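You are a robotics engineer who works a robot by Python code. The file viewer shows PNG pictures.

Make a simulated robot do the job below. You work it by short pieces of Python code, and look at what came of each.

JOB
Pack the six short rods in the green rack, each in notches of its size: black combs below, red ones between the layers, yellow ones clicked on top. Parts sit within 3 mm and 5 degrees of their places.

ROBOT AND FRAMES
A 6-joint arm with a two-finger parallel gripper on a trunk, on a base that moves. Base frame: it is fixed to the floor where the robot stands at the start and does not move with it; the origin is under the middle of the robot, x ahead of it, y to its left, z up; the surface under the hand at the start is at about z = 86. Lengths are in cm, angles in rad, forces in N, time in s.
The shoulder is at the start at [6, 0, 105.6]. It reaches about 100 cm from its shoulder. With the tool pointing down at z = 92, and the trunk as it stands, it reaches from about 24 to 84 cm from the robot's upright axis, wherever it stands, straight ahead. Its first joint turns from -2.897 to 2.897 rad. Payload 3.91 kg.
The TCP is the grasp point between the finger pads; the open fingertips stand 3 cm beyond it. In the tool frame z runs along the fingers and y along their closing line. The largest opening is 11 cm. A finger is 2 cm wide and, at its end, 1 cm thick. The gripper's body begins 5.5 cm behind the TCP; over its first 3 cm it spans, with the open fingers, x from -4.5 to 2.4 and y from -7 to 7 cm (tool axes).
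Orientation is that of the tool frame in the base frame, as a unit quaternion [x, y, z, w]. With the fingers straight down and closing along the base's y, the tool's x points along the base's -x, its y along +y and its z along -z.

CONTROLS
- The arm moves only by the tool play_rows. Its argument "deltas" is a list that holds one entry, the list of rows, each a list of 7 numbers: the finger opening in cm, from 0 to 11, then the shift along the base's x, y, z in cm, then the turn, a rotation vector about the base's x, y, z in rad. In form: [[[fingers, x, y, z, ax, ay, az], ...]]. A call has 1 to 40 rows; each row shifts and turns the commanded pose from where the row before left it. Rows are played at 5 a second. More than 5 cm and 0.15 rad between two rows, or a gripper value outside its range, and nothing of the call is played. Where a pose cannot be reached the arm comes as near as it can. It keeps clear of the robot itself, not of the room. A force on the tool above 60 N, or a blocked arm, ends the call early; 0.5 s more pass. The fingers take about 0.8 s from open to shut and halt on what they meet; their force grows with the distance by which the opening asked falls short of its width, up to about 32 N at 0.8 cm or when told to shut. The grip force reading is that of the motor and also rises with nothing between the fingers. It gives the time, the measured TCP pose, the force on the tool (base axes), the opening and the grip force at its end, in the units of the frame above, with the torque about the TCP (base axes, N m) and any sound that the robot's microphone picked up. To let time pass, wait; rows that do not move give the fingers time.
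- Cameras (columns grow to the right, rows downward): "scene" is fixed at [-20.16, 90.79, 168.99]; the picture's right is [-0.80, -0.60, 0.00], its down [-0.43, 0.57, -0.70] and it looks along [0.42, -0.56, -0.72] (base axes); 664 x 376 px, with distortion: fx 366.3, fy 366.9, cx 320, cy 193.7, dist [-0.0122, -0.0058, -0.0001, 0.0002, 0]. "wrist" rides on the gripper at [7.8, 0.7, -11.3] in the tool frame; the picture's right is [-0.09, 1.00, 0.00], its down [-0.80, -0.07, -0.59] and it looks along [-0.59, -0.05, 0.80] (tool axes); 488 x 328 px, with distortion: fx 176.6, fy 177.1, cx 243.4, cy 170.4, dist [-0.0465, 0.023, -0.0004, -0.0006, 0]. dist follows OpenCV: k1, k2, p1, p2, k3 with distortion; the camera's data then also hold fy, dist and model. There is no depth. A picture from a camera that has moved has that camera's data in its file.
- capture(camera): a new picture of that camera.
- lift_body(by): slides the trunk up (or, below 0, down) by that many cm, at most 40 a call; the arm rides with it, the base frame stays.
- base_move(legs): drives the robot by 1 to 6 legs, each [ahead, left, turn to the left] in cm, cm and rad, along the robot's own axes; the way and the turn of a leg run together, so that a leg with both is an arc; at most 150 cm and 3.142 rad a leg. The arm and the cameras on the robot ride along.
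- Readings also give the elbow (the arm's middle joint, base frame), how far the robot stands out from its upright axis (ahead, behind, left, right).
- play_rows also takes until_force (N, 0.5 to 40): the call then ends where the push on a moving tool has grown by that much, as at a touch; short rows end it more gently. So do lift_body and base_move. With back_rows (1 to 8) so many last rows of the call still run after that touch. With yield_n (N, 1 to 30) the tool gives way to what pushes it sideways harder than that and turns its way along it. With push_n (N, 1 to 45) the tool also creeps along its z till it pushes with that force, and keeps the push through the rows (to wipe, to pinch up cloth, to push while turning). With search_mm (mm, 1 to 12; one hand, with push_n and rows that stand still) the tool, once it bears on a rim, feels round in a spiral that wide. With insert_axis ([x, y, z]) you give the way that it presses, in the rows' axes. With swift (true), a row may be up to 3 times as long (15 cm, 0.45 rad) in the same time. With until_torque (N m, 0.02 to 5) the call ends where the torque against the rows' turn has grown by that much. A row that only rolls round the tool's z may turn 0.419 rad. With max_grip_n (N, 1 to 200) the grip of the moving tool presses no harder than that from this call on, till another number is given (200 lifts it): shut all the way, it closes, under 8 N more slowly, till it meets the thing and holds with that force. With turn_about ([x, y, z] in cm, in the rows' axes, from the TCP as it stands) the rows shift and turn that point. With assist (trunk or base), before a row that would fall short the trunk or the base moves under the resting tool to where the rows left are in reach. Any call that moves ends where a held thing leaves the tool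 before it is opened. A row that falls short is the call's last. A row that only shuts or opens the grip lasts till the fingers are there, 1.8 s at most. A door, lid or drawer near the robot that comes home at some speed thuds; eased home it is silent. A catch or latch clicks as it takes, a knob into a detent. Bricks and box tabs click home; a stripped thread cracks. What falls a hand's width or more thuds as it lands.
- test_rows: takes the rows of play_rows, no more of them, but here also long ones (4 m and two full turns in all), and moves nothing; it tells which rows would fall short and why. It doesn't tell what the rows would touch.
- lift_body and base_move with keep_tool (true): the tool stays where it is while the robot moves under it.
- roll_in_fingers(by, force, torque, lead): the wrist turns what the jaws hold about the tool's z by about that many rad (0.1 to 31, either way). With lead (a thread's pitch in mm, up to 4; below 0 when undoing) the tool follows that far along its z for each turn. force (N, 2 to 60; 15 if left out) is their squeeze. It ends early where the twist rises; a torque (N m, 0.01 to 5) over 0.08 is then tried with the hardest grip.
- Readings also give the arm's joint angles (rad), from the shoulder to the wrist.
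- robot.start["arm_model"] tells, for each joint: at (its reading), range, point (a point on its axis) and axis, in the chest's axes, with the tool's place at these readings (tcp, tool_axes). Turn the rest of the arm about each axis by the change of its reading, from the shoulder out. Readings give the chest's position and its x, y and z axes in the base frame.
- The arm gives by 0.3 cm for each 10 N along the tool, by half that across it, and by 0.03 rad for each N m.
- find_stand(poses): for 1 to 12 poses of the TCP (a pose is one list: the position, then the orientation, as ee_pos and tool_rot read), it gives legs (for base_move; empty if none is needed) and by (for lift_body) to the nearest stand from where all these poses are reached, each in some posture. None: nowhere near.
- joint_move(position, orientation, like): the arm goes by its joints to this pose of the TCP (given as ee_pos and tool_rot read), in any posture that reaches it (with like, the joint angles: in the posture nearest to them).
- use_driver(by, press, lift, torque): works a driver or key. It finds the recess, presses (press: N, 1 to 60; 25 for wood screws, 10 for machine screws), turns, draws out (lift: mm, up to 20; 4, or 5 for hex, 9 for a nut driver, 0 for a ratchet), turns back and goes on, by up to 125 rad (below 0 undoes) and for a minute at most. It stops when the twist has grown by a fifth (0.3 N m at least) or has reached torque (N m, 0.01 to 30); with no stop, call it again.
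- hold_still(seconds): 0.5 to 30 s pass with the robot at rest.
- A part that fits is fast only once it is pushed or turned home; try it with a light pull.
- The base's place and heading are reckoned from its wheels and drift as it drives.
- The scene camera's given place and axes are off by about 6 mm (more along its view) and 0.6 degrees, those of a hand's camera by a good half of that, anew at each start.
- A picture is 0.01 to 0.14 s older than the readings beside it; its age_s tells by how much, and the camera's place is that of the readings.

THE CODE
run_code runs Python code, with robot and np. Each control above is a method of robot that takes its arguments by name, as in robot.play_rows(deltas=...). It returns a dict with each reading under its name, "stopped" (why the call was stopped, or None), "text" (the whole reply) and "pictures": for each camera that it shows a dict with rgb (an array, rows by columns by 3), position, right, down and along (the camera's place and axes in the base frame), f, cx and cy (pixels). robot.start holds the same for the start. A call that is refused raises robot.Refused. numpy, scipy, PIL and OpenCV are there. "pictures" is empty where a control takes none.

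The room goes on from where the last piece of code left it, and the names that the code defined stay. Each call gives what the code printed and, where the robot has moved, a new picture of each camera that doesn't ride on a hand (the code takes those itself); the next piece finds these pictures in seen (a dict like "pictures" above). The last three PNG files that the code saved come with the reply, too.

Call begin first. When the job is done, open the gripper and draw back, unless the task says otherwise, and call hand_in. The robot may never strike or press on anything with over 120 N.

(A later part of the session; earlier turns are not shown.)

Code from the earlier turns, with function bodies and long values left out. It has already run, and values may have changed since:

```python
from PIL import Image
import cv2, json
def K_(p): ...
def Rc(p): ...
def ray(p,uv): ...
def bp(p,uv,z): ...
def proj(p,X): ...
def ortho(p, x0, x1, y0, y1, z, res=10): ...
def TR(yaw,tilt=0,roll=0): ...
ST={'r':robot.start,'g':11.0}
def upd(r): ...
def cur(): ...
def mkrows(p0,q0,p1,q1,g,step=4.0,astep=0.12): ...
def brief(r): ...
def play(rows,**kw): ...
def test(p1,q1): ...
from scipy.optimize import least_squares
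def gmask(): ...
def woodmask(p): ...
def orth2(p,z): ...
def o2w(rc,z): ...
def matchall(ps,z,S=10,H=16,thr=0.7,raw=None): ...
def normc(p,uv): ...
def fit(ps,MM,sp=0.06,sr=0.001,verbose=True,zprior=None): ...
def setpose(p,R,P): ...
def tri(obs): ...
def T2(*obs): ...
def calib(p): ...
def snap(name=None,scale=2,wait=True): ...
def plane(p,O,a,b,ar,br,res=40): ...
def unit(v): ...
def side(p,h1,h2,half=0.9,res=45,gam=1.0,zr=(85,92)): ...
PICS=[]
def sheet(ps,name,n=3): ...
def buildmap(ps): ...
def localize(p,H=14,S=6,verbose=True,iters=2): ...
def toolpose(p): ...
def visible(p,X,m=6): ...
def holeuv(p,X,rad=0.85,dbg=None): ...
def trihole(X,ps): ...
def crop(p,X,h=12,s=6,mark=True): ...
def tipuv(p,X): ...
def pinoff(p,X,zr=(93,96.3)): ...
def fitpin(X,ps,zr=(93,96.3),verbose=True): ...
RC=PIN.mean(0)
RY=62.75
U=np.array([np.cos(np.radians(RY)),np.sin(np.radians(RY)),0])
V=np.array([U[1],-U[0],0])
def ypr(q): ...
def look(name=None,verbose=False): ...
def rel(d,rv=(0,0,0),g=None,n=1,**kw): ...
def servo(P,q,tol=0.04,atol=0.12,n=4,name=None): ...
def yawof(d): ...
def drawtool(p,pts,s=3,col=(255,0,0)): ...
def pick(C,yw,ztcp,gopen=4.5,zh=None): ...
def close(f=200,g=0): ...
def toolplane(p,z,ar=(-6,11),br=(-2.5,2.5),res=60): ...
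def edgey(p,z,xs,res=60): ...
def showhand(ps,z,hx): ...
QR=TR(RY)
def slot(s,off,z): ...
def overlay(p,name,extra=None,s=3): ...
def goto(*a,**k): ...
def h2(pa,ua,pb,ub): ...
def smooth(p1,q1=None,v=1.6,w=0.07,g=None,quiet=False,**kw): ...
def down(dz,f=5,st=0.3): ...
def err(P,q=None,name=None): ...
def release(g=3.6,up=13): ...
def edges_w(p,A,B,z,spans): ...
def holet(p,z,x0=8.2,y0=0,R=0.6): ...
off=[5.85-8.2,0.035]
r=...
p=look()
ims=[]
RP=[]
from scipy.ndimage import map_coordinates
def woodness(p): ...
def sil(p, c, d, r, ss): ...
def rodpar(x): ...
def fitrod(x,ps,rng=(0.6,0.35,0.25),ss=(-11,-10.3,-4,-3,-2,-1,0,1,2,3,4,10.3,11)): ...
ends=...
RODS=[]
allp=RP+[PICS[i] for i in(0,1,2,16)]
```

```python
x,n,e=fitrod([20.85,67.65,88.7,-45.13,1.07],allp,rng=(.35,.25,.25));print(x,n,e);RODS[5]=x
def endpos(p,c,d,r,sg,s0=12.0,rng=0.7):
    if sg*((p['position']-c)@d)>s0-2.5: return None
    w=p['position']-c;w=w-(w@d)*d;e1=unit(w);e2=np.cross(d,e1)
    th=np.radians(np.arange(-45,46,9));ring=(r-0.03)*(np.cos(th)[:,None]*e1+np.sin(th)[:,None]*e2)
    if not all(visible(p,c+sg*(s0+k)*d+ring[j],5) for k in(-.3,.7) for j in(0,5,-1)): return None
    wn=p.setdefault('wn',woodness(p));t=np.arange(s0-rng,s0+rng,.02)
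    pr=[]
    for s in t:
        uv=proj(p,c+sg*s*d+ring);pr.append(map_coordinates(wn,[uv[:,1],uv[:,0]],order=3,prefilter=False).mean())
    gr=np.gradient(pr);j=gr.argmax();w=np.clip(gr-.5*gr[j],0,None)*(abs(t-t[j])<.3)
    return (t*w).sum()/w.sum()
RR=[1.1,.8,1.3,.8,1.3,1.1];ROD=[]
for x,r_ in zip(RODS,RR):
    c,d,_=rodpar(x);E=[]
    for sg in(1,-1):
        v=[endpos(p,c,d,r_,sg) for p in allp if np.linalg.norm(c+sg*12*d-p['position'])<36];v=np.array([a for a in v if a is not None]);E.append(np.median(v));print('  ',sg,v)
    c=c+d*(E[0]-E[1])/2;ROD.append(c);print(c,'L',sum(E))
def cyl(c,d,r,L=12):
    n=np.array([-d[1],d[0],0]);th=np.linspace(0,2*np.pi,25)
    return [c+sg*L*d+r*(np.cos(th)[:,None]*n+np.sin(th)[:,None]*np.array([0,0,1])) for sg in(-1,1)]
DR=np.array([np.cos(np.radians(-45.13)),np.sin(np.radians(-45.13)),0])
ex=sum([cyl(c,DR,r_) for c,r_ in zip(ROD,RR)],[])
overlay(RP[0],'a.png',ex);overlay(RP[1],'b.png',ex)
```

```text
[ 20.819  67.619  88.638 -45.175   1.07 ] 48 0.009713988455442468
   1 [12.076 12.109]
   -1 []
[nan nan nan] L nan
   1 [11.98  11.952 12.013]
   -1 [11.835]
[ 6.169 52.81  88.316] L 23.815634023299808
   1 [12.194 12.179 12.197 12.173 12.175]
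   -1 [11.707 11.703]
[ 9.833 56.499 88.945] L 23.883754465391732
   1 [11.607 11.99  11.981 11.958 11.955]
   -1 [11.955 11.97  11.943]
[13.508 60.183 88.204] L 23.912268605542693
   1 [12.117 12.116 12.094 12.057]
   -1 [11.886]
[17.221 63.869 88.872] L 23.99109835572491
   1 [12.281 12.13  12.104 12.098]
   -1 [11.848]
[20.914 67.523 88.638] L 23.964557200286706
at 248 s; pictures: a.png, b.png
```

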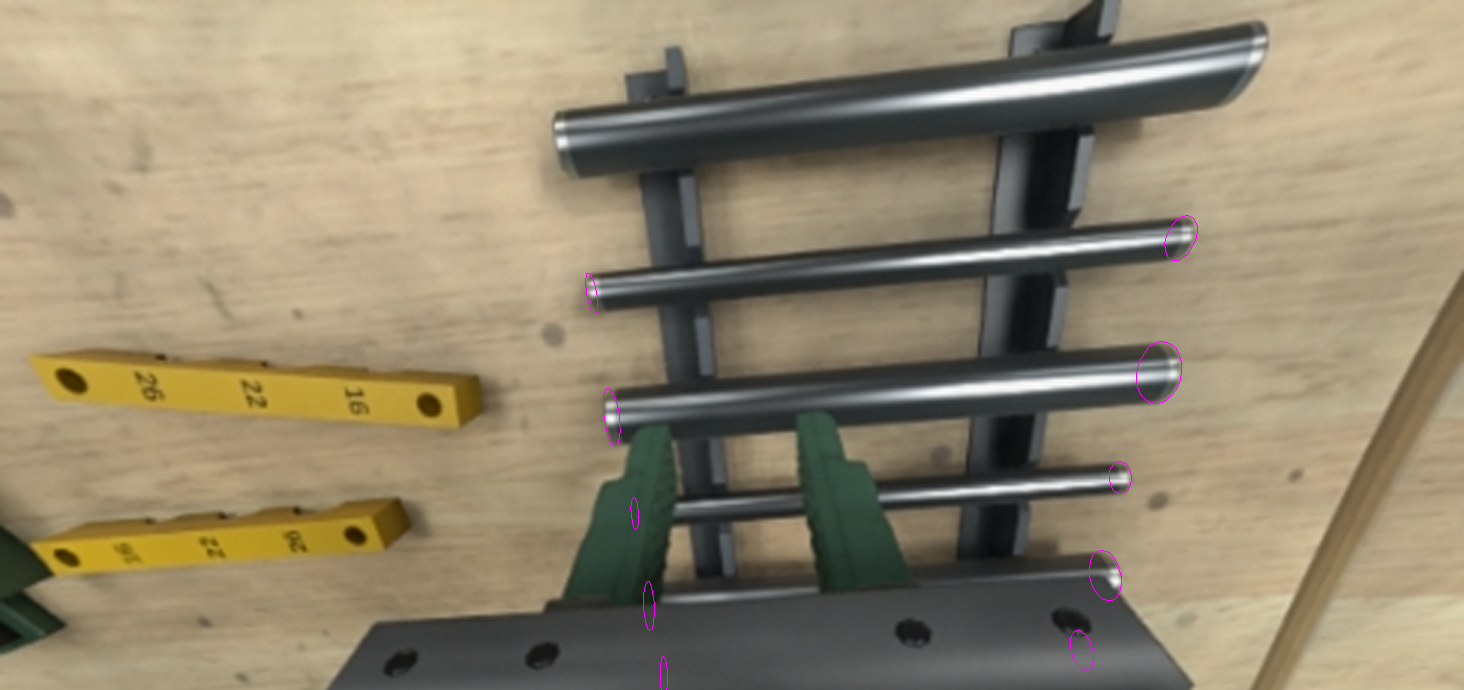

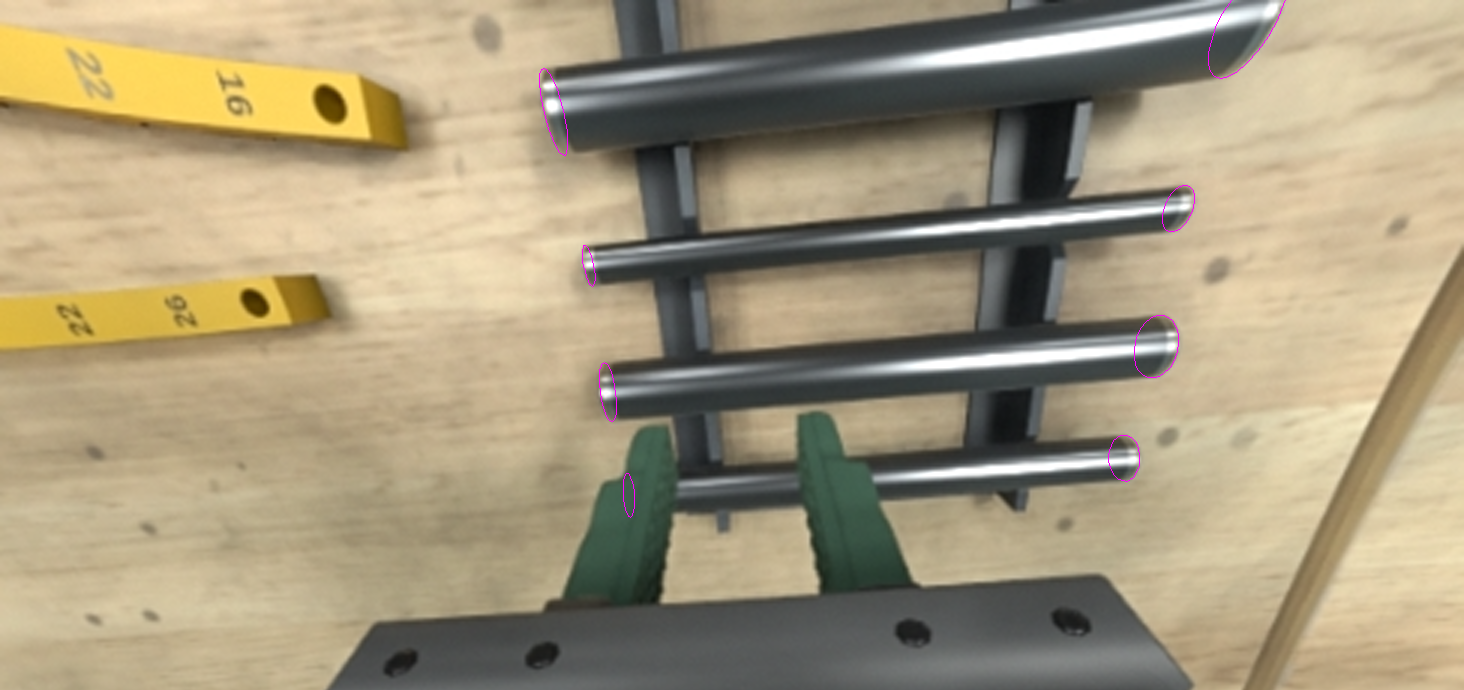

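```python
ROD[0]=rodpar(RODS[0])[0]+0.13*DR
ZA={1.1:88.68,.8:88.25,1.3:88.9}
for c,r_ in zip(ROD,RR): c[2]=ZA[r_]
QP=TR(-45.13)
def rodhand(p,r,zax):
    # silhouette edges of the held rod, in the tool frame
    im=toolplane(p,zax).astype(float);res=60
    g=np.gradient(cv2.GaussianBlur(im[...,0]-im[...,2],(0,0),1.5),axis=0);b=2.5-np.arange(im.shape[0])/res;out=[]
    for x0,x1 in[(3,4),(5,6),(9,10)]:
        gg=abs(g[:,int((x0+6)*res):int((x1+6)*res)].mean(1));e=[]
        for lo,hi in((-r-.35,-r+.3),(r-.3,r+.35)):
            i=np.where((b>lo)&(b<hi))[0];j=i[gg[i].argmax()];w=np.clip(gg[j-8:j+9]-.6*gg[j],0,None);e.append((b[j-8:j+9]*w).sum()/w.sum())
        out.append([np.mean(e),e[1]-e[0]])
    return np.array(out).T
def pickrod(i):
    c=ROD[i];r_=RR[i];go=2*r_+1.6
    goto([c[0],c[1],101],QP,g=go,quiet=True);goto([c[0],c[1],94.5],QP,step=2,quiet=True)
    servo([c[0],c[1],94.5],QP,tol=.1,atol=.35,n=3)
    pick(c,-45.13,c[2]+1.2,gopen=go)
    close()
    pg=look();o=pg['Q'].inv().apply(c-pg['T']);print('rod centre in tool',o,ypr(pg['Q']))
    r=rel([0,0,2],n=5);brief(r);assert not r['stopped']
    upd(robot.hold_still(seconds=2));brief(ST['r'])
    p=look();print(rodhand(pg,r_,o[2]),rodhand(p,r_,o[2]),sep='\n')
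    Image.fromarray(np.hstack([cv2.resize(a['rgb'][:230,130:360],None,fx=3,fy=3,interpolation=cv2.INTER_CUBIC) for a in(pg,p)])).save('a.png')
    return o,pg
goto([10,55,104],TR(90));goto([8,52,104],TR(20))
o,pg=pickrod(0)
```

```text
t 250.1 pos [ 10.04  54.99 104.01] ypr [89.918  0.243 -0.405] F [-0.7, 0.9, 0.5] T [-0.03, -0.04, -0.02] w 3.62 gf 0.0 stop None {}
t 252.7 pos [  8.02  52.01 104.04] ypr [19.584  0.019 -0.113] F [-0.8, 0.4, -0.9] T [0.02, -0.01, 0.0] w 3.62 gf 0.1 stop None {}
 servo err [-0.056  0.212  0.008] [-0.123 -0.347 -0.244] loc True
 servo err [-0.094 -0.013  0.018] [0.175 0.418 0.248] loc True
 servo err [-0.027 -0.089  0.04 ] [ 0.106 -0.216 -0.204] loc True
t 261.5 pos [ 2.46 49.26 89.94] ypr [-44.816   0.062  -0.15 ] F [-0.6, 0.1, -0.5] T [0.0, -0.03, -0.03] w 3.82 gf 0.1 stop None {}
 servo err [0.005 0.15  0.013] [ 0.114 -0.202 -0.315] loc True
 servo err [ 0.018 -0.112 -0.043] [-0.136  0.163  0.26 ] loc True
 servo err [ 0.018  0.025 -0.02 ] [-0.076  0.227  0.217] loc True
t 265.5 pos [ 2.38 49.32 89.78] ypr [-45.284  -0.167   0.194] F [-0.1, -0.1, 1.3] T [0.03, 0.01, -0.03] w 2.16 gf 32.3 stop None {}
rod centre in tool [0.033 0.06  1.123] [-45.341  -0.15    0.229]
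t 267.3 pos [ 2.41 49.33 91.98] ypr [-45.284  -0.167   0.194] F [0.0, 0.6, -7.7] T [-0.01, 0.03, -0.01] w 2.16 gf 32.4 stop None {}
t 269.3 pos [ 2.41 49.35 91.95] ypr [-45.284  -0.167   0.194] F [-0.4, -0.7, -7.3] T [0.01, 0.02, 0.02] w 2.16 gf 32.1 stop None {}
[[0.039 0.056 0.023]
 [2.147 2.084 2.154]]
[[0.035 0.037 0.026]
 [2.152 2.157 2.158]]
at 270 s; pictures: scene, a.png
```

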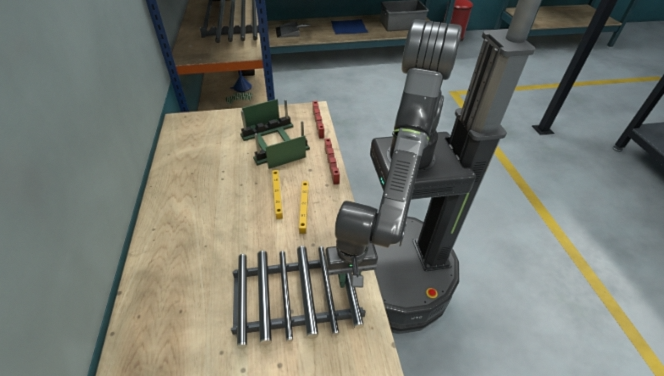

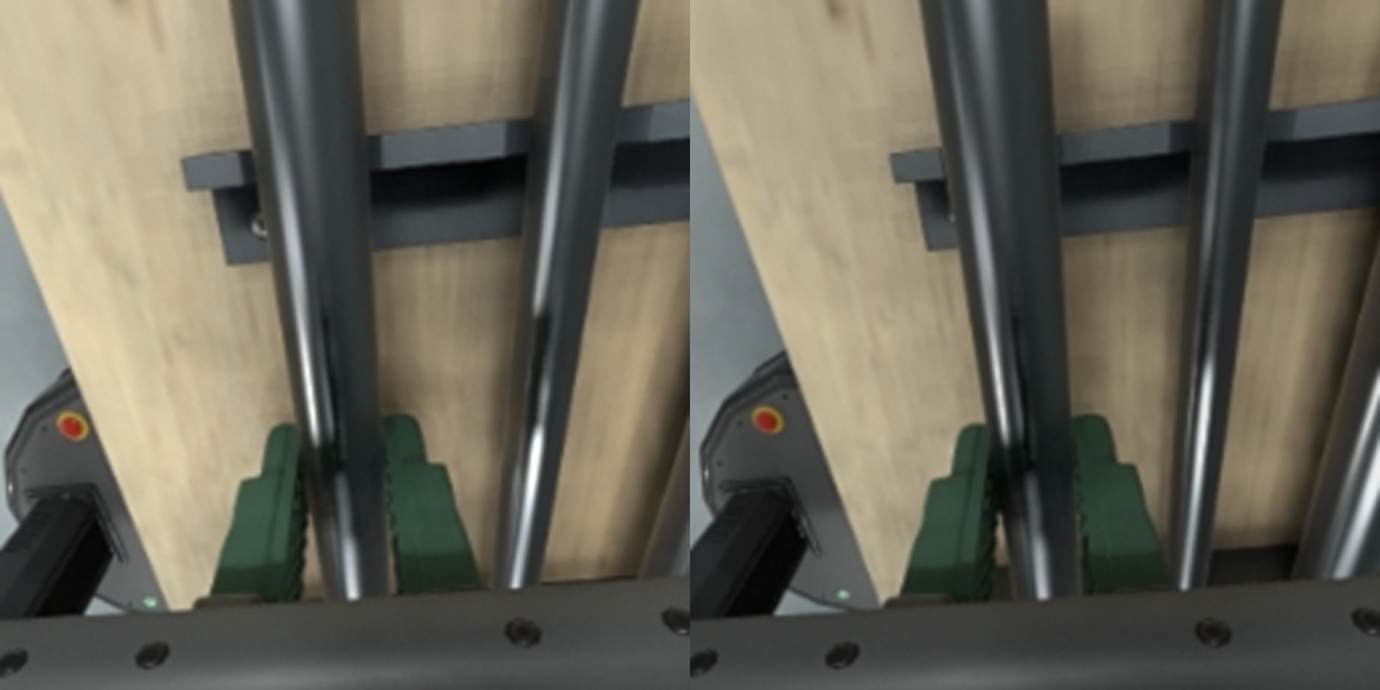

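```python
QV=TR(RY-90)
def rodslot(u,o,zaxis):
    return RC+u*U+[0,0,zaxis]-QV.apply([o[0],0.04,o[2]])
def carryrod(u,o,r_,zlow=94.5):
    P,q=cur();smooth([P[0],P[1],zlow],quiet=True);smooth([31,42,zlow],quiet=True)
    smooth([34,38,101.8],QV,quiet=True);P=rodslot(u,o,0);P[2]=101.8;smooth(P,QV)
    P=rodslot(u,o,97.3);smooth(P,QV,v=1,until_force=5)
    p=servo(P,QV,tol=.05,atol=.3,n=4);print(rodhand(p,r_,o[2]));return p
p=carryrod(0,o,1.1);overlay(p,'a.png')
```

```text
t 283.9 pos [ 57.44  15.49 101.86] ypr [-27.183   0.084  -0.138] F [0.3, 0.0, -7.4] T [-0.01, 0.01, -0.01] w 2.16 gf 31.5 stop None {}
t 285.8 pos [57.45 15.29 98.23] ypr [-27.183   0.084  -0.138] F [-0.7, 0.4, -7.7] T [0.0, 0.04, 0.02] w 2.16 gf 32.0 stop None {}
 servo err [-0.029  0.109  0.148] [ 0.078 -0.126 -0.028] loc True
 servo err [ 0.015 -0.     0.039] [-0.153  0.22  -0.014] loc True
[[-0.174 -0.177 -0.183]
 [ 2.543  2.56   2.527]]
at 287 s; pictures: scene, a.png
```

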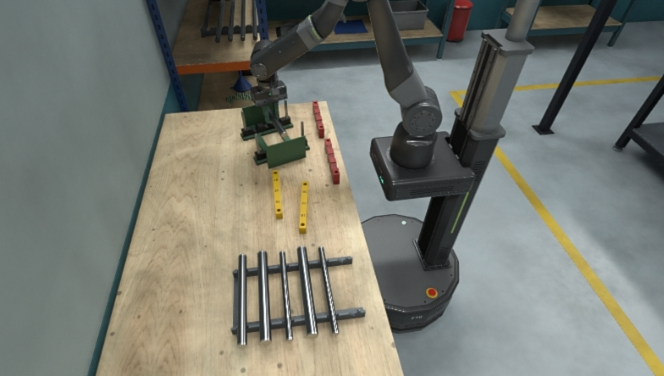

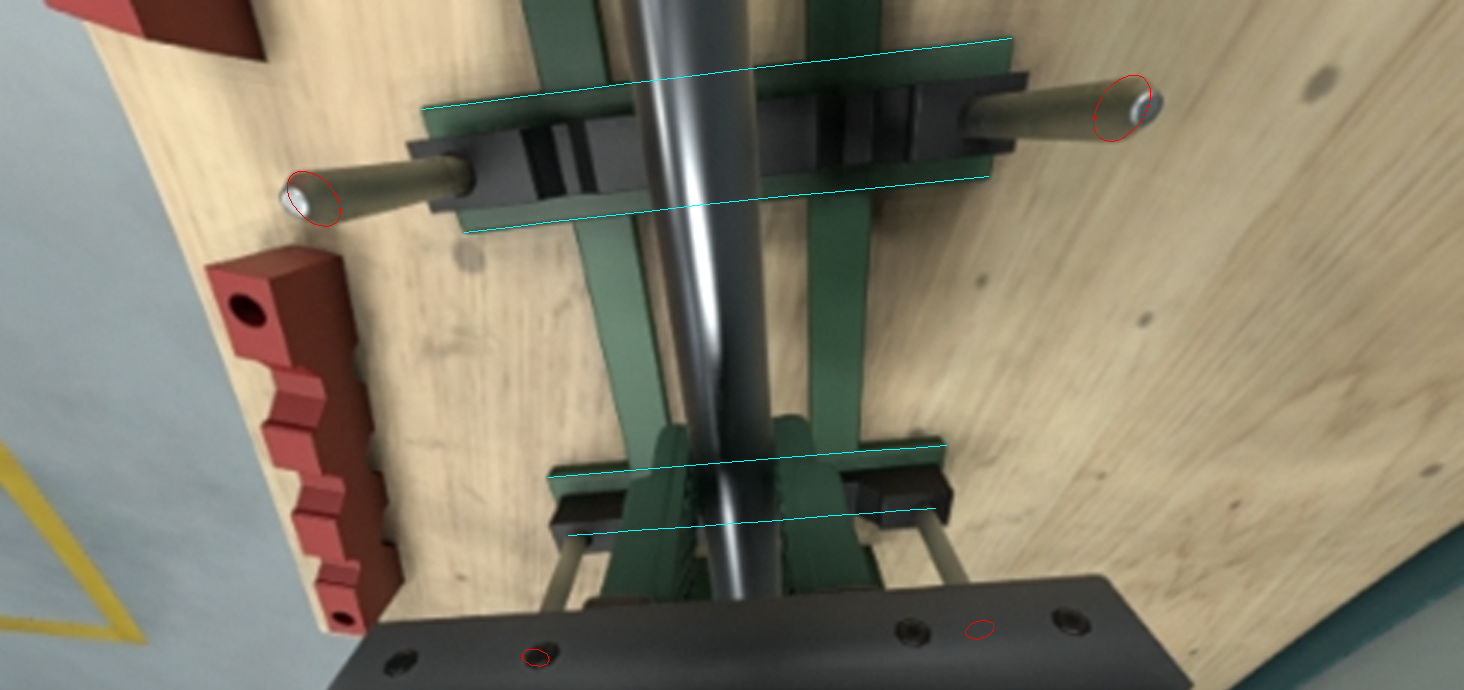

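```python
def lowerrod(u,o,zax):
    r=down(3.5,f=3,st=.3);p=err(rodslot(u,o,93.8),QV) if zax<93 else None
    assert not r['stopped'] or zax>93
    if zax<93:
        r=down(3.3,f=3,st=.4);assert not r['stopped']
        p=servo(rodslot(u,o,90.5),QV,tol=.05,atol=.35,n=3)
    r=down(1.3,f=4,st=.1)
    p=err(rodslot(u,o,zax),QV);return p
p=lowerrod(0,o,89.7);overlay(p,'a.png')
```

```text
t 290.2 pos [57.32 15.42 94.93] ypr [-27.183  -0.058   0.25 ] F [0.6, -0.3, -6.9] T [0.01, 0.01, 0.0] w 2.16 gf 32.6 stop None {}
 err [0.057 0.005 0.059] [-0.179  0.193 -0.035] F [0.3, 0.3, -7.3] [0.05, 0.01, 0.0] True
t 292.9 pos [57.37 15.43 91.53] ypr [-27.183  -0.058   0.25 ] F [-0.5, -0.6, -6.5] T [-0.01, -0.01, 0.0] w 2.16 gf 31.8 stop None {}
 servo err [0.015 0.028 0.049] [-0.169  0.21  -0.028] loc True
t 295.7 pos [57.41 15.5  90.96] ypr [-27.072  -0.058   0.25 ] F [0.5, -0.1, -7.3] T [-0.03, 0.01, -0.01] w 2.16 gf 32.4 stop stopped in row 9: the force on the tool changed by as much as was asked; the commanded pose now lies on the row's line, as far along as the tool got {}
 err [ 0.028  0.008 -0.044] [-0.16   0.251 -0.056] F [0.6, 0.3, -6.8] [-0.02, 0.01, 0.04] True
at 296 s; pictures: scene, a.png
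```

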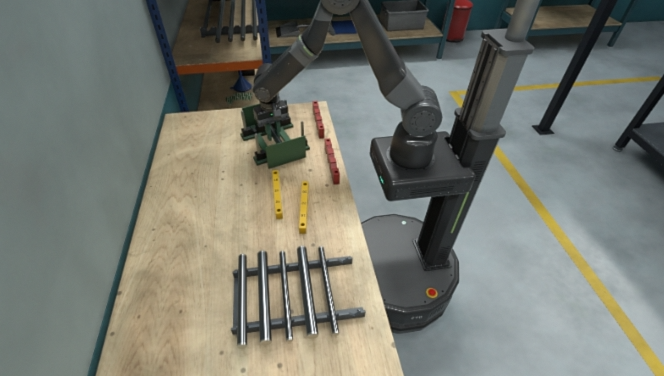

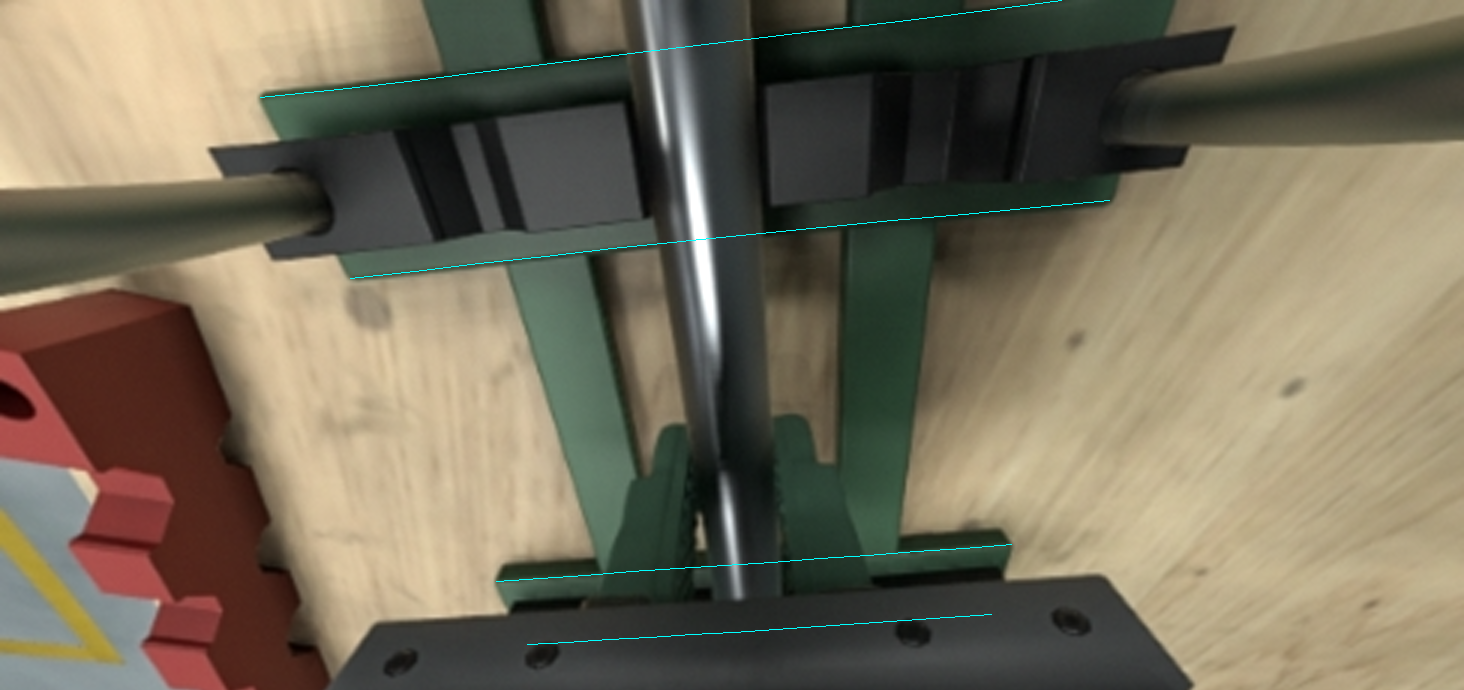

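```python
def settle(target=-1.5,n=6,st=0.08):
    for i in range(n):
        r=upd(robot.hold_still(seconds=0.5));print('  settle',r['force'],r['ft_torque'],r['ee_pos'])
        if r['force'][2]>target: break
        rel([0,0,-st])
settle()
p=err(rodslot(0,o,89.7),QV)
release(g=3.1,up=13)
p=look();overlay(p,'a.png',cyl(RC+[0,0,89.6],V,1.1))
```

```text
settle [0.4, 0.2, -7.0] [0.0, 0.0, 0.0] [57.42, 15.49, 90.96]
  settle [0.1, 1.5, -5.1] [-0.01, -0.03, -0.01] [57.44, 15.49, 90.95]
  settle [1.6, -2.3, -1.6] [-0.04, -0.02, 0.01] [57.44, 15.49, 90.95]
  settle [1.2, -1.8, -0.5] [-0.04, -0.03, 0.01] [57.43, 15.5, 90.95]
 err [ 0.022  0.004 -0.028] [-0.146  0.25  -0.054] F [2.0, -2.0, -1.2] [-0.01, -0.01, 0.01] True
t 301.6 pos [57.41 15.51 90.93] ypr [-27.072  -0.085   0.138] F [-0.9, -0.2, 0.3] T [0.02, -0.01, -0.01] w 3.04 gf 0.0 stop None {}
t 305.1 pos [ 57.26  15.49 103.72] ypr [-27.072  -0.085   0.138] F [0.4, -0.7, -0.7] T [0.0, 0.02, 0.0] w 3.04 gf 0.1 stop None {}
at 306 s; pictures: scene, a.png
```

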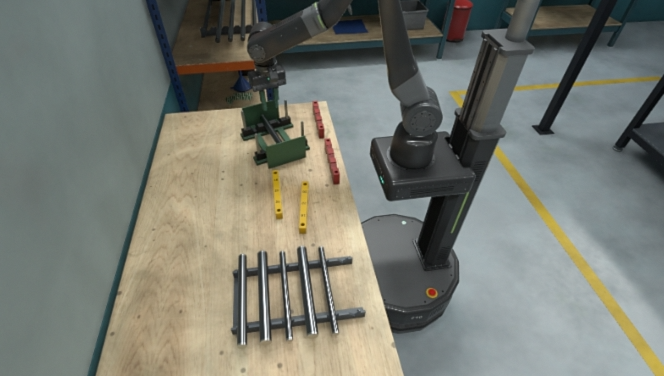

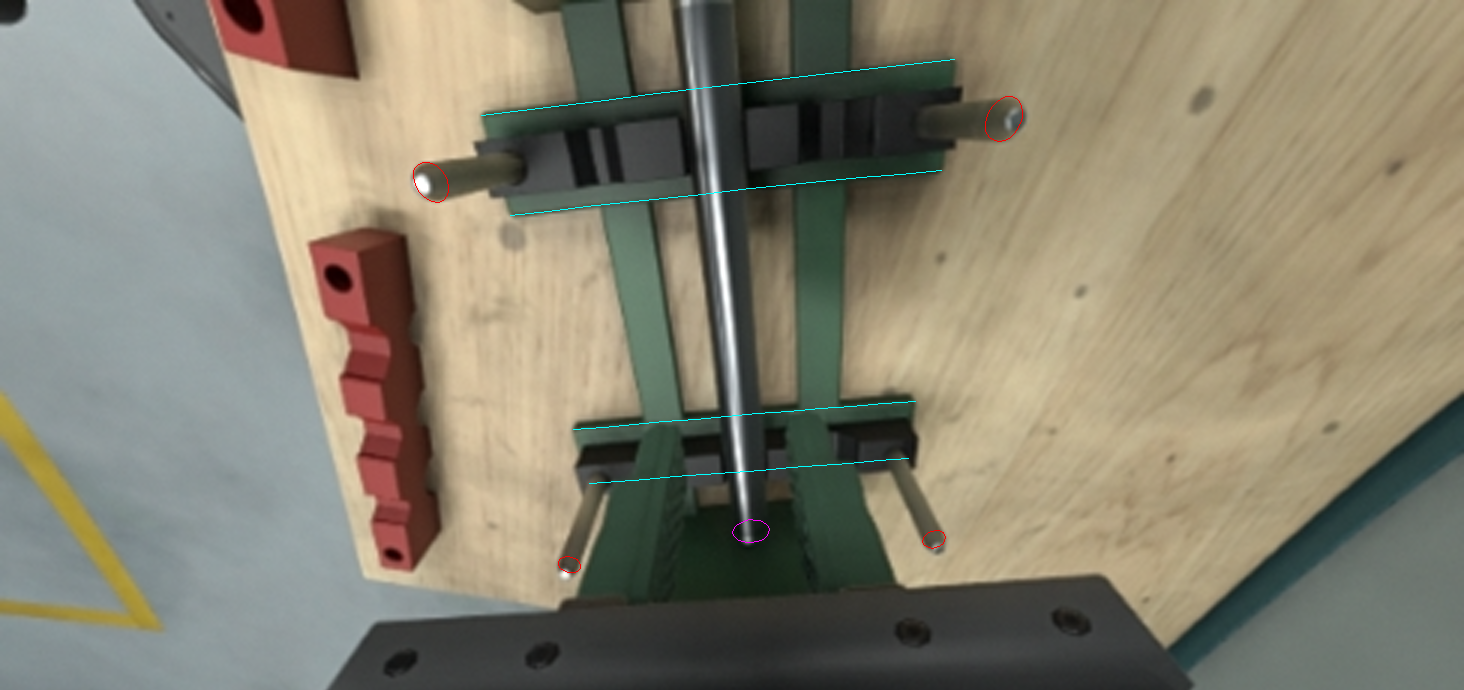

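```python
def checkends(us,zax,name='b.png'):
    ims=[]
    for sg in(1,-1):
        P=RC+sg*11*V+7.5*U+[0,0,104]
        goto(P,QR,quiet=True);p=look()
        im=plane(p,RC+[0,0,zax],U,sg*V,(-8,8),(9,14.5),60)
        for v,col in((12,(255,0,255)),(12.4,(0,255,255))):
            for x in range(0,960,12): cv2.line(im,(x,int((14.5-v)*60)),(x+3,int((14.5-v)*60)),col,1)
        for u in(-4.8,0,4.8): cv2.line(im,(int((u+8)*60),300),(int((u+8)*60),330),(255,0,0),1)
        ims.append(im)
    Image.fromarray(np.vstack(ims)).save(name)
checkends([0],89.73)
goto([30,40,106],TR(10),quiet=True)
o,pg=pickrod(1)
```

```text
servo err [-0.151 -0.05  -0.008] [ 0.031  0.253 -0.176] loc True
 servo err [-0.036  0.069 -0.073] [ 0.038 -0.251 -0.255] loc True
t 322.0 pos [ 6.16 52.92 89.44] ypr [-44.922   0.062  -0.15 ] F [0.2, 0.7, -0.8] T [0.0, -0.02, 0.01] w 3.18 gf 0.1 stop None {}
 servo err [ 0.036 -0.063  0.016] [ 0.026 -0.266 -0.158] loc True
t 324.0 pos [ 6.15 52.93 89.49] ypr [-45.284   0.018  -0.256] F [-1.5, -0.5, -0.1] T [-0.01, -0.02, -0.01] w 1.52 gf 31.9 stop None {}
rod centre in tool [-0.006  0.016  1.177] [-45.375   0.082  -0.25 ]
t 325.9 pos [ 6.13 53.09 91.52] ypr [-45.39    0.061  -0.15 ] F [-0.5, -0.1, -3.9] T [-0.01, 0.01, 0.03] w 1.52 gf 32.1 stop None {}
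t 327.9 pos [ 6.12 53.09 91.53] ypr [-45.284   0.062  -0.15 ] F [-0.2, -0.2, -4.1] T [-0.04, -0.01, 0.01] w 1.52 gf 32.0 stop None {}
[[ 0.048  0.102 -0.006]
 [ 1.519  1.274  1.492]]
[[0.046 0.043 0.018]
 [1.545 1.543 1.553]]
at 328 s; pictures: scene, b.png, a.png
```

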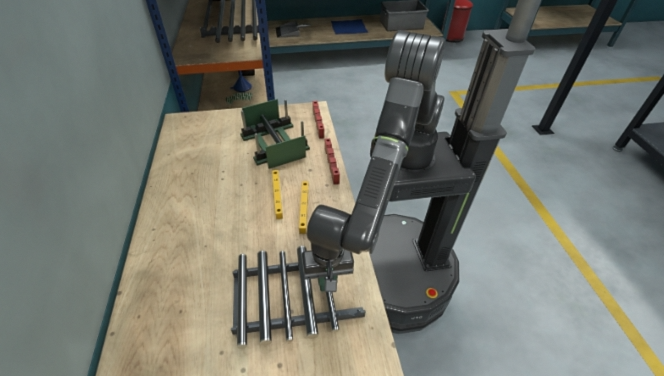

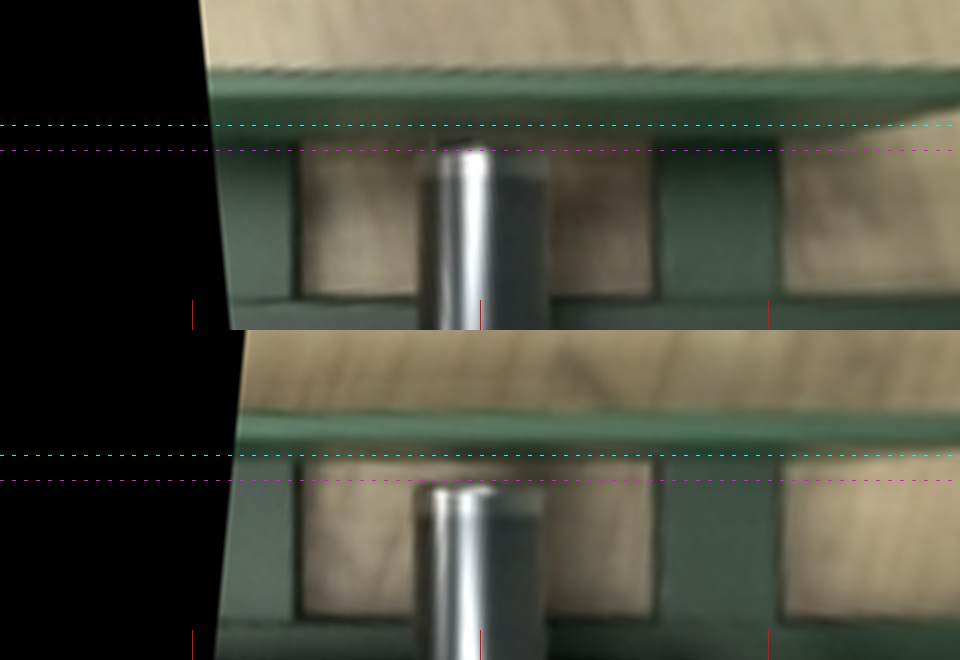

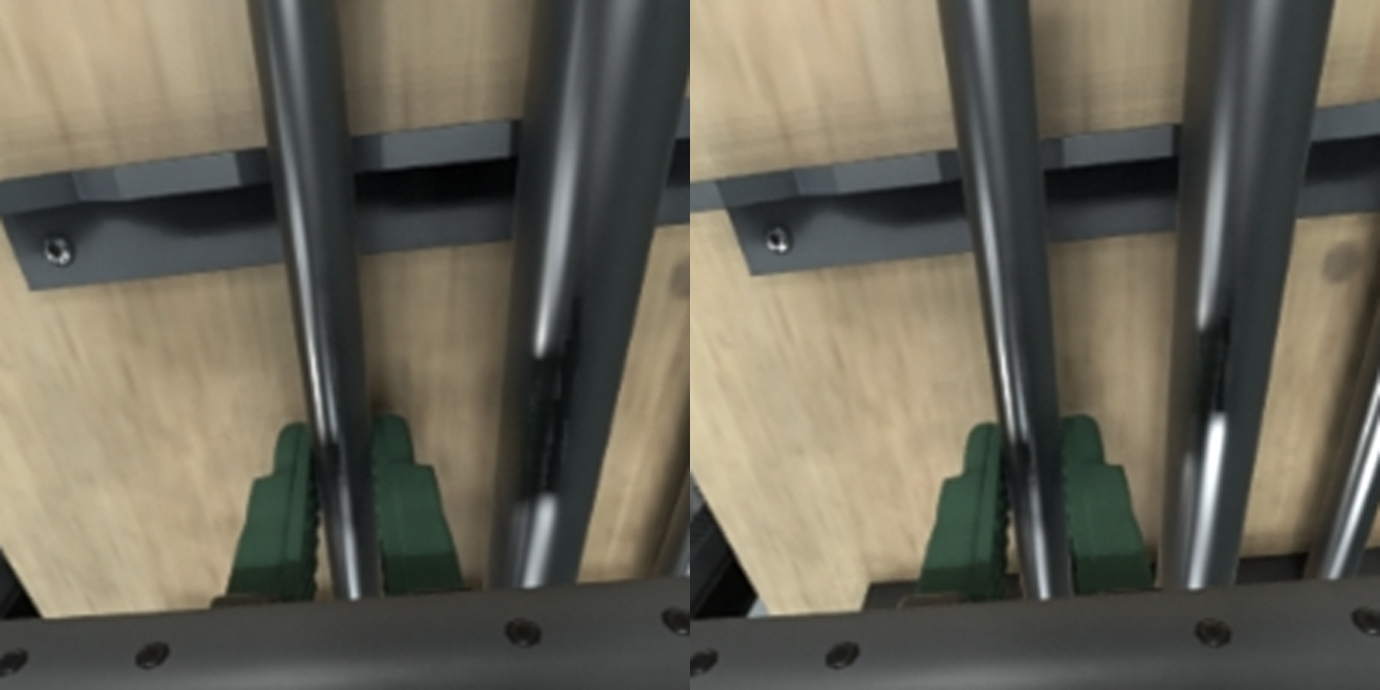

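```python
p=carryrod(-4.8,o,.8)
p=lowerrod(-4.8,o,89.7)
assert abs(p['T'][2]-o[2]-89.72)<0.2
settle(-1.0)
p=err(rodslot(-4.8,o,89.7),QV);overlay(p,'a.png')
release(g=2.5,up=13)
p=look();overlay(p,'b.png',cyl(RC-4.8*U+[0,0,89.7],V,.8))
```

```text
t 342.6 pos [ 55.23  11.01 101.89] ypr [-26.96   -0.031   0.361] F [0.2, 0.4, -3.6] T [0.01, 0.01, -0.04] w 1.52 gf 32.1 stop None {}
t 344.6 pos [55.15 11.12 98.5 ] ypr [-27.295   0.307  -0.192] F [0.1, -0.1, -3.3] T [0.01, -0.03, 0.0] w 1.52 gf 31.9 stop None {}
 servo err [-0.085  0.011  0.038] [ 0.005 -0.325  0.181] loc True
 servo err [0.054 0.017 0.028] [ 0.102  0.278 -0.329] loc True
 servo err [-0.01   0.056  0.025] [-0.279 -0.086  0.157] loc True
 servo err [ 0.042 -0.044  0.003] [0.188 0.155 0.19 ] loc True
[[0.202 0.199 0.187]
 [1.863 1.873 1.88 ]]
t 350.8 pos [55.11 11.33 94.91] ypr [-27.294  -0.165  -0.196] F [0.4, 0.1, -3.4] T [0.05, 0.04, 0.05] w 1.52 gf 31.7 stop None {}
 err [ 0.016 -0.081 -0.046] [0.167 0.121 0.178] F [0.4, 0.7, -4.2] [-0.02, 0.0, -0.03] True
t 353.5 pos [55.14 11.29 91.67] ypr [-27.294  -0.25   -0.057] F [0.0, -0.2, -3.7] T [-0.02, 0.0, -0.03] w 1.52 gf 31.9 stop None {}
 servo err [ 0.055 -0.026  0.008] [0.186 0.135 0.174] loc True
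 servo err [ 0.025  0.032 -0.033] [-0.018 -0.187 -0.29 ] loc True
t 357.9 pos [55.07 11.24 90.96] ypr [-27.183   0.196  -0.165] F [0.8, -0.3, -3.9] T [0.01, 0.01, 0.0] w 1.52 gf 32.0 stop stopped in row 11: the force on the tool changed by as much as was asked; the commanded pose now lies on the row's line, as far along as the tool got {}
 err [-0.056  0.041 -0.018] [ 0.12  -0.076 -0.133] F [0.0, -0.2, -3.6] [0.01, -0.02, 0.04] True
  settle [-0.3, -0.1, -4.0] [0.01, -0.03, 0.0] [55.07, 11.23, 90.97]
  settle [-0.2, -1.5, -1.5] [-0.03, -0.05, -0.05] [55.04, 11.26, 90.95]
  settle [-0.8, -1.2, -1.6] [-0.02, -0.03, -0.01] [55.04, 11.26, 90.95]
  settle [0.0, 0.2, 1.6] [0.0, -0.01, 0.01] [55.04, 11.26, 90.95]
 err [-0.02   0.016 -0.007] [ 0.128 -0.043 -0.108] F [-0.3, 1.7, 2.0] [0.01, -0.03, -0.01] True
t 363.6 pos [55.06 11.27 90.94] ypr [-27.184   0.28   -0.304] F [0.4, -0.2, 0.2] T [0.0, -0.01, 0.0] w 2.56 gf 0.1 stop None {}
t 366.9 pos [ 55.11  11.18 103.87] ypr [-27.183   0.196  -0.165] F [0.5, 0.3, 0.6] T [-0.01, 0.01, 0.02] w 2.56 gf 0.0 stop None {}
at 367 s; pictures: scene, a.png, b.png
```

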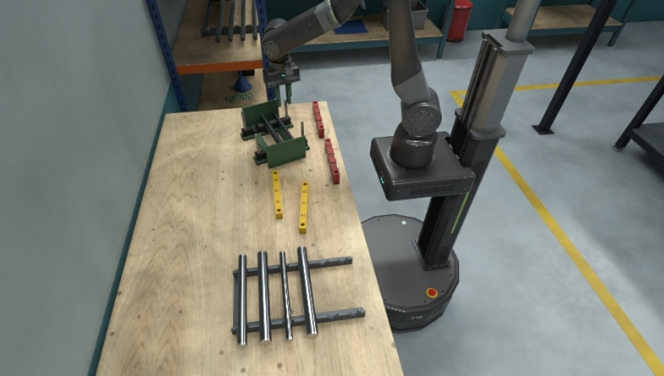

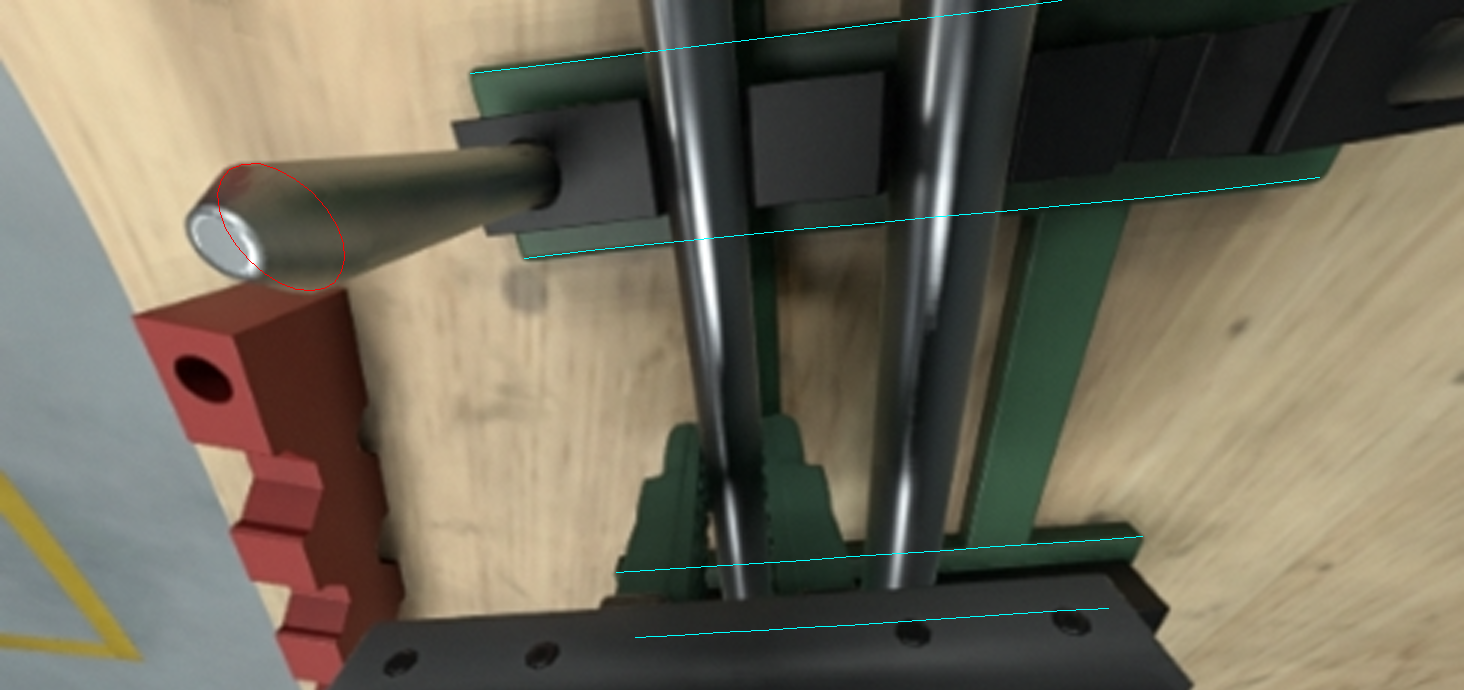

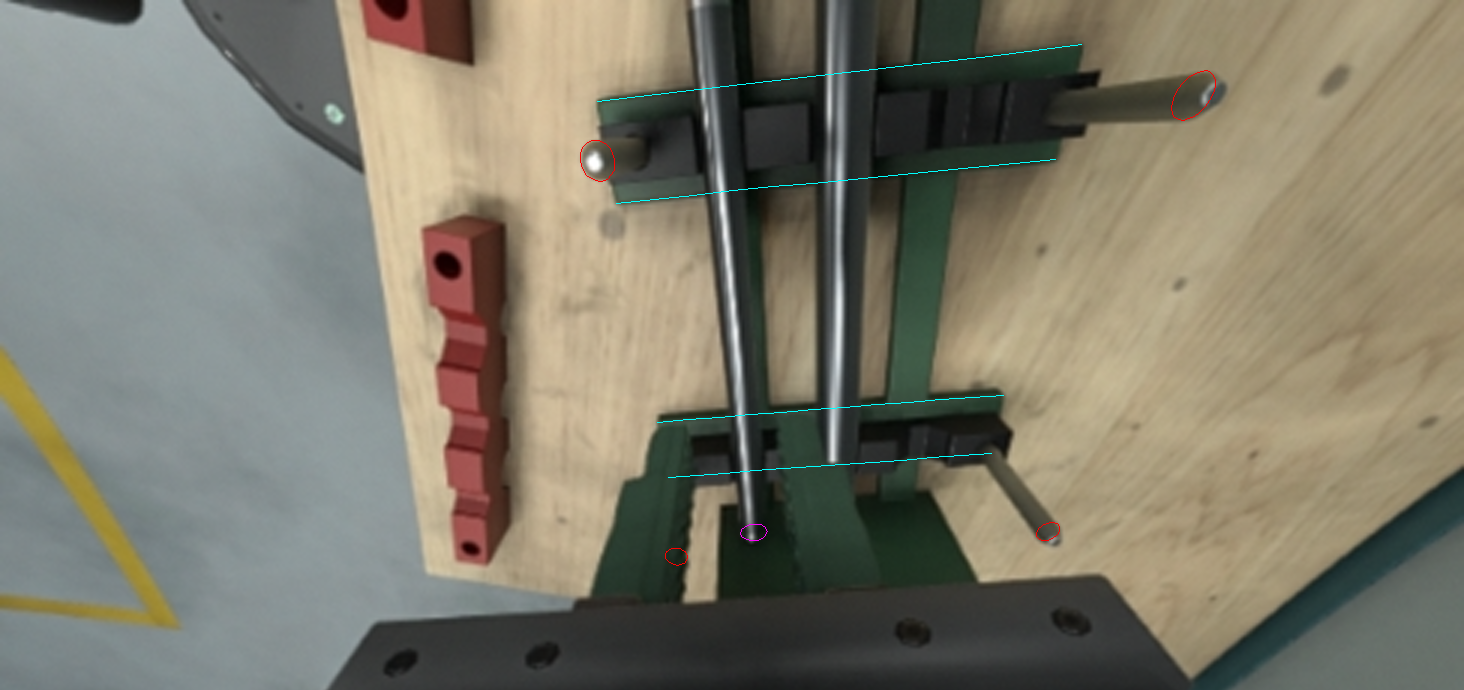

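```python
goto([30,40,106],TR(-35),quiet=True)
o,pg=pickrod(2)
```

```text
servo err [ 0.072  0.197 -0.014] [ 0.045  0.24  -0.152] loc True
 servo err [-0.04  -0.017 -0.031] [ 0.178 -0.224  0.228] loc True
t 377.9 pos [ 9.83 56.55 90.04] ypr [-45.284   0.018  -0.256] F [0.4, -0.7, 0.6] T [-0.01, 0.01, -0.03] w 4.23 gf 0.0 stop None {}
 servo err [ 0.035 -0.01  -0.027] [ 0.098 -0.198  0.262] loc True
t 380.0 pos [ 9.81 56.54 90.09] ypr [-45.284   0.044   0.106] F [-0.6, -2.0, 0.3] T [0.07, 0.08, 0.02] w 2.54 gf 32.3 stop None {}
rod centre in tool [-0.017  0.01   1.286] [-45.353  -0.05    0.016]
t 381.8 pos [ 9.83 56.59 92.19] ypr [-45.284   0.15    0.062] F [-0.8, 0.2, -10.3] T [0.0, 0.0, -0.01] w 2.54 gf 31.7 stop None {}
t 383.8 pos [ 9.75 56.53 92.09] ypr [-45.39    0.106  -0.044] F [-0.3, 0.1, -9.3] T [0.01, 0.0, -0.02] w 2.54 gf 32.2 stop None {}
[[0.036 0.133 0.008]
 [2.573 2.331 2.544]]
[[0.036 0.032 0.02 ]
 [2.579 2.573 2.563]]
at 384 s; pictures: scene, a.png
```

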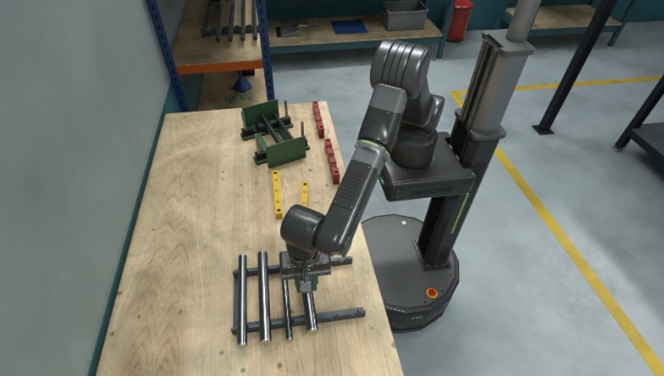

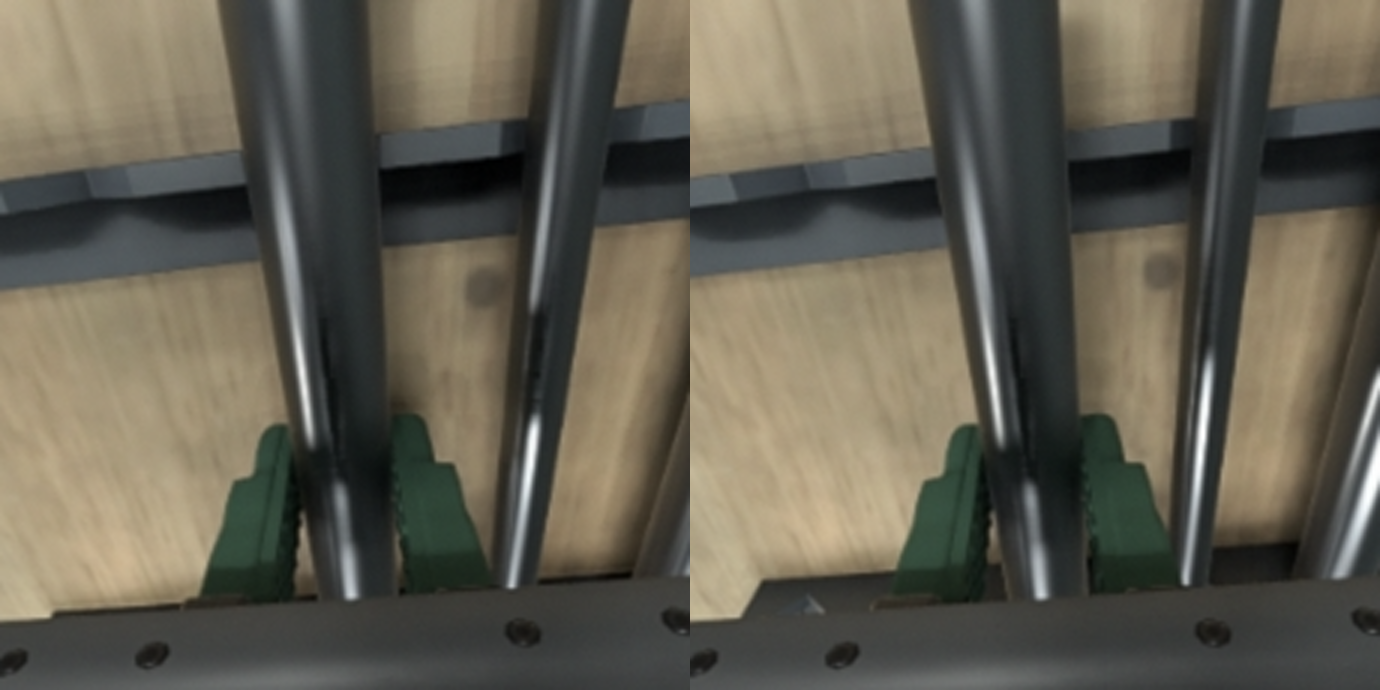

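```python
p=carryrod(4.8,o,1.3)
p=lowerrod(4.8,o,89.7)
assert abs(p['T'][2]-o[2]-89.72)<0.25
settle(-2.0,n=7)
p=err(rodslot(4.8,o,89.7),QV);overlay(p,'a.png')
release(g=3.4,up=13)
checkends([0],89.73)
```

```text
t 397.8 pos [ 59.48  19.6  101.87] ypr [-27.072   0.027   0.111] F [0.2, -0.4, -9.8] T [-0.03, -0.03, 0.0] w 2.54 gf 32.1 stop None {}
t 399.9 pos [59.56 19.73 98.6 ] ypr [-27.655  -0.055  -0.223] F [0.0, 0.5, -9.8] T [0.02, -0.01, 0.0] w 2.54 gf 31.6 stop None {}
 servo err [-0.02  -0.013  0.116] [ 0.077 -0.038  0.419] loc True
 servo err [-0.021 -0.053 -0.025] [ 0.109 -0.13  -0.073] loc True
 servo err [-0.041 -0.014 -0.041] [-0.172  0.166 -0.065] loc True
[[0.027 0.002 0.076]
 [2.545 2.542 2.398]]
t 405.3 pos [59.43 19.74 95.25] ypr [-27.072  -0.111   0.027] F [0.6, 0.5, -9.7] T [-0.02, 0.02, -0.01] w 2.54 gf 32.1 stop None {}
 err [ 0.043  0.03  -0.025] [-0.108  0.211 -0.055] F [0.1, 0.6, -10.0] [-0.03, -0.02, -0.02] True
t 408.0 pos [59.58 19.77 91.84] ypr [-27.072  -0.085   0.138] F [-0.6, -0.5, -9.6] T [0.03, -0.02, -0.01] w 2.54 gf 31.6 stop None {}
 servo err [-0.009 -0.008 -0.012] [-0.124  0.199 -0.063] loc True
t 411.5 pos [59.47 19.71 90.96] ypr [-27.183   0.027   0.111] F [0.2, 1.0, -9.2] T [0.01, 0.03, -0.03] w 2.54 gf 31.3 stop stopped in row 12: the force on the tool changed by as much as was asked; the commanded pose now lies on the row's line, as far along as the tool got {}
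 err [0.027 0.021 0.071] [-0.148  0.186 -0.015] F [-0.3, 0.9, -9.9] [0.02, 0.01, -0.05] True
  settle [-0.4, 1.5, -9.2] [0.02, 0.0, -0.02] [59.47, 19.71, 90.97]
  settle [-0.7, 0.2, -7.3] [0.06, 0.05, -0.04] [59.44, 19.74, 90.95]
  settle [-0.3, 0.8, -6.8] [0.06, 0.03, 0.0] [59.44, 19.73, 90.95]
  settle [-1.4, 0.4, -3.2] [0.03, 0.03, -0.01] [59.44, 19.73, 90.95]
  settle [-0.7, 1.3, -1.0] [0.07, 0.03, -0.02] [59.44, 19.73, 90.95]
 err [ 0.055 -0.005  0.092] [-0.212  0.165 -0.04 ] F [0.1, 0.4, -0.1] [0.03, 0.06, -0.04] True
t 417.8 pos [59.46 19.71 90.98] ypr [-27.183   0.027   0.111] F [-0.4, -0.8, 0.3] T [0.02, 0.0, 0.0] w 3.35 gf 0.0 stop None {}
t 421.2 pos [ 59.64  19.7  103.68] ypr [-27.183   0.027   0.111] F [0.3, 0.2, -0.4] T [0.02, 0.02, -0.01] w 3.35 gf 0.0 stop None {}
at 428 s; pictures: scene, a.png, b.png
```

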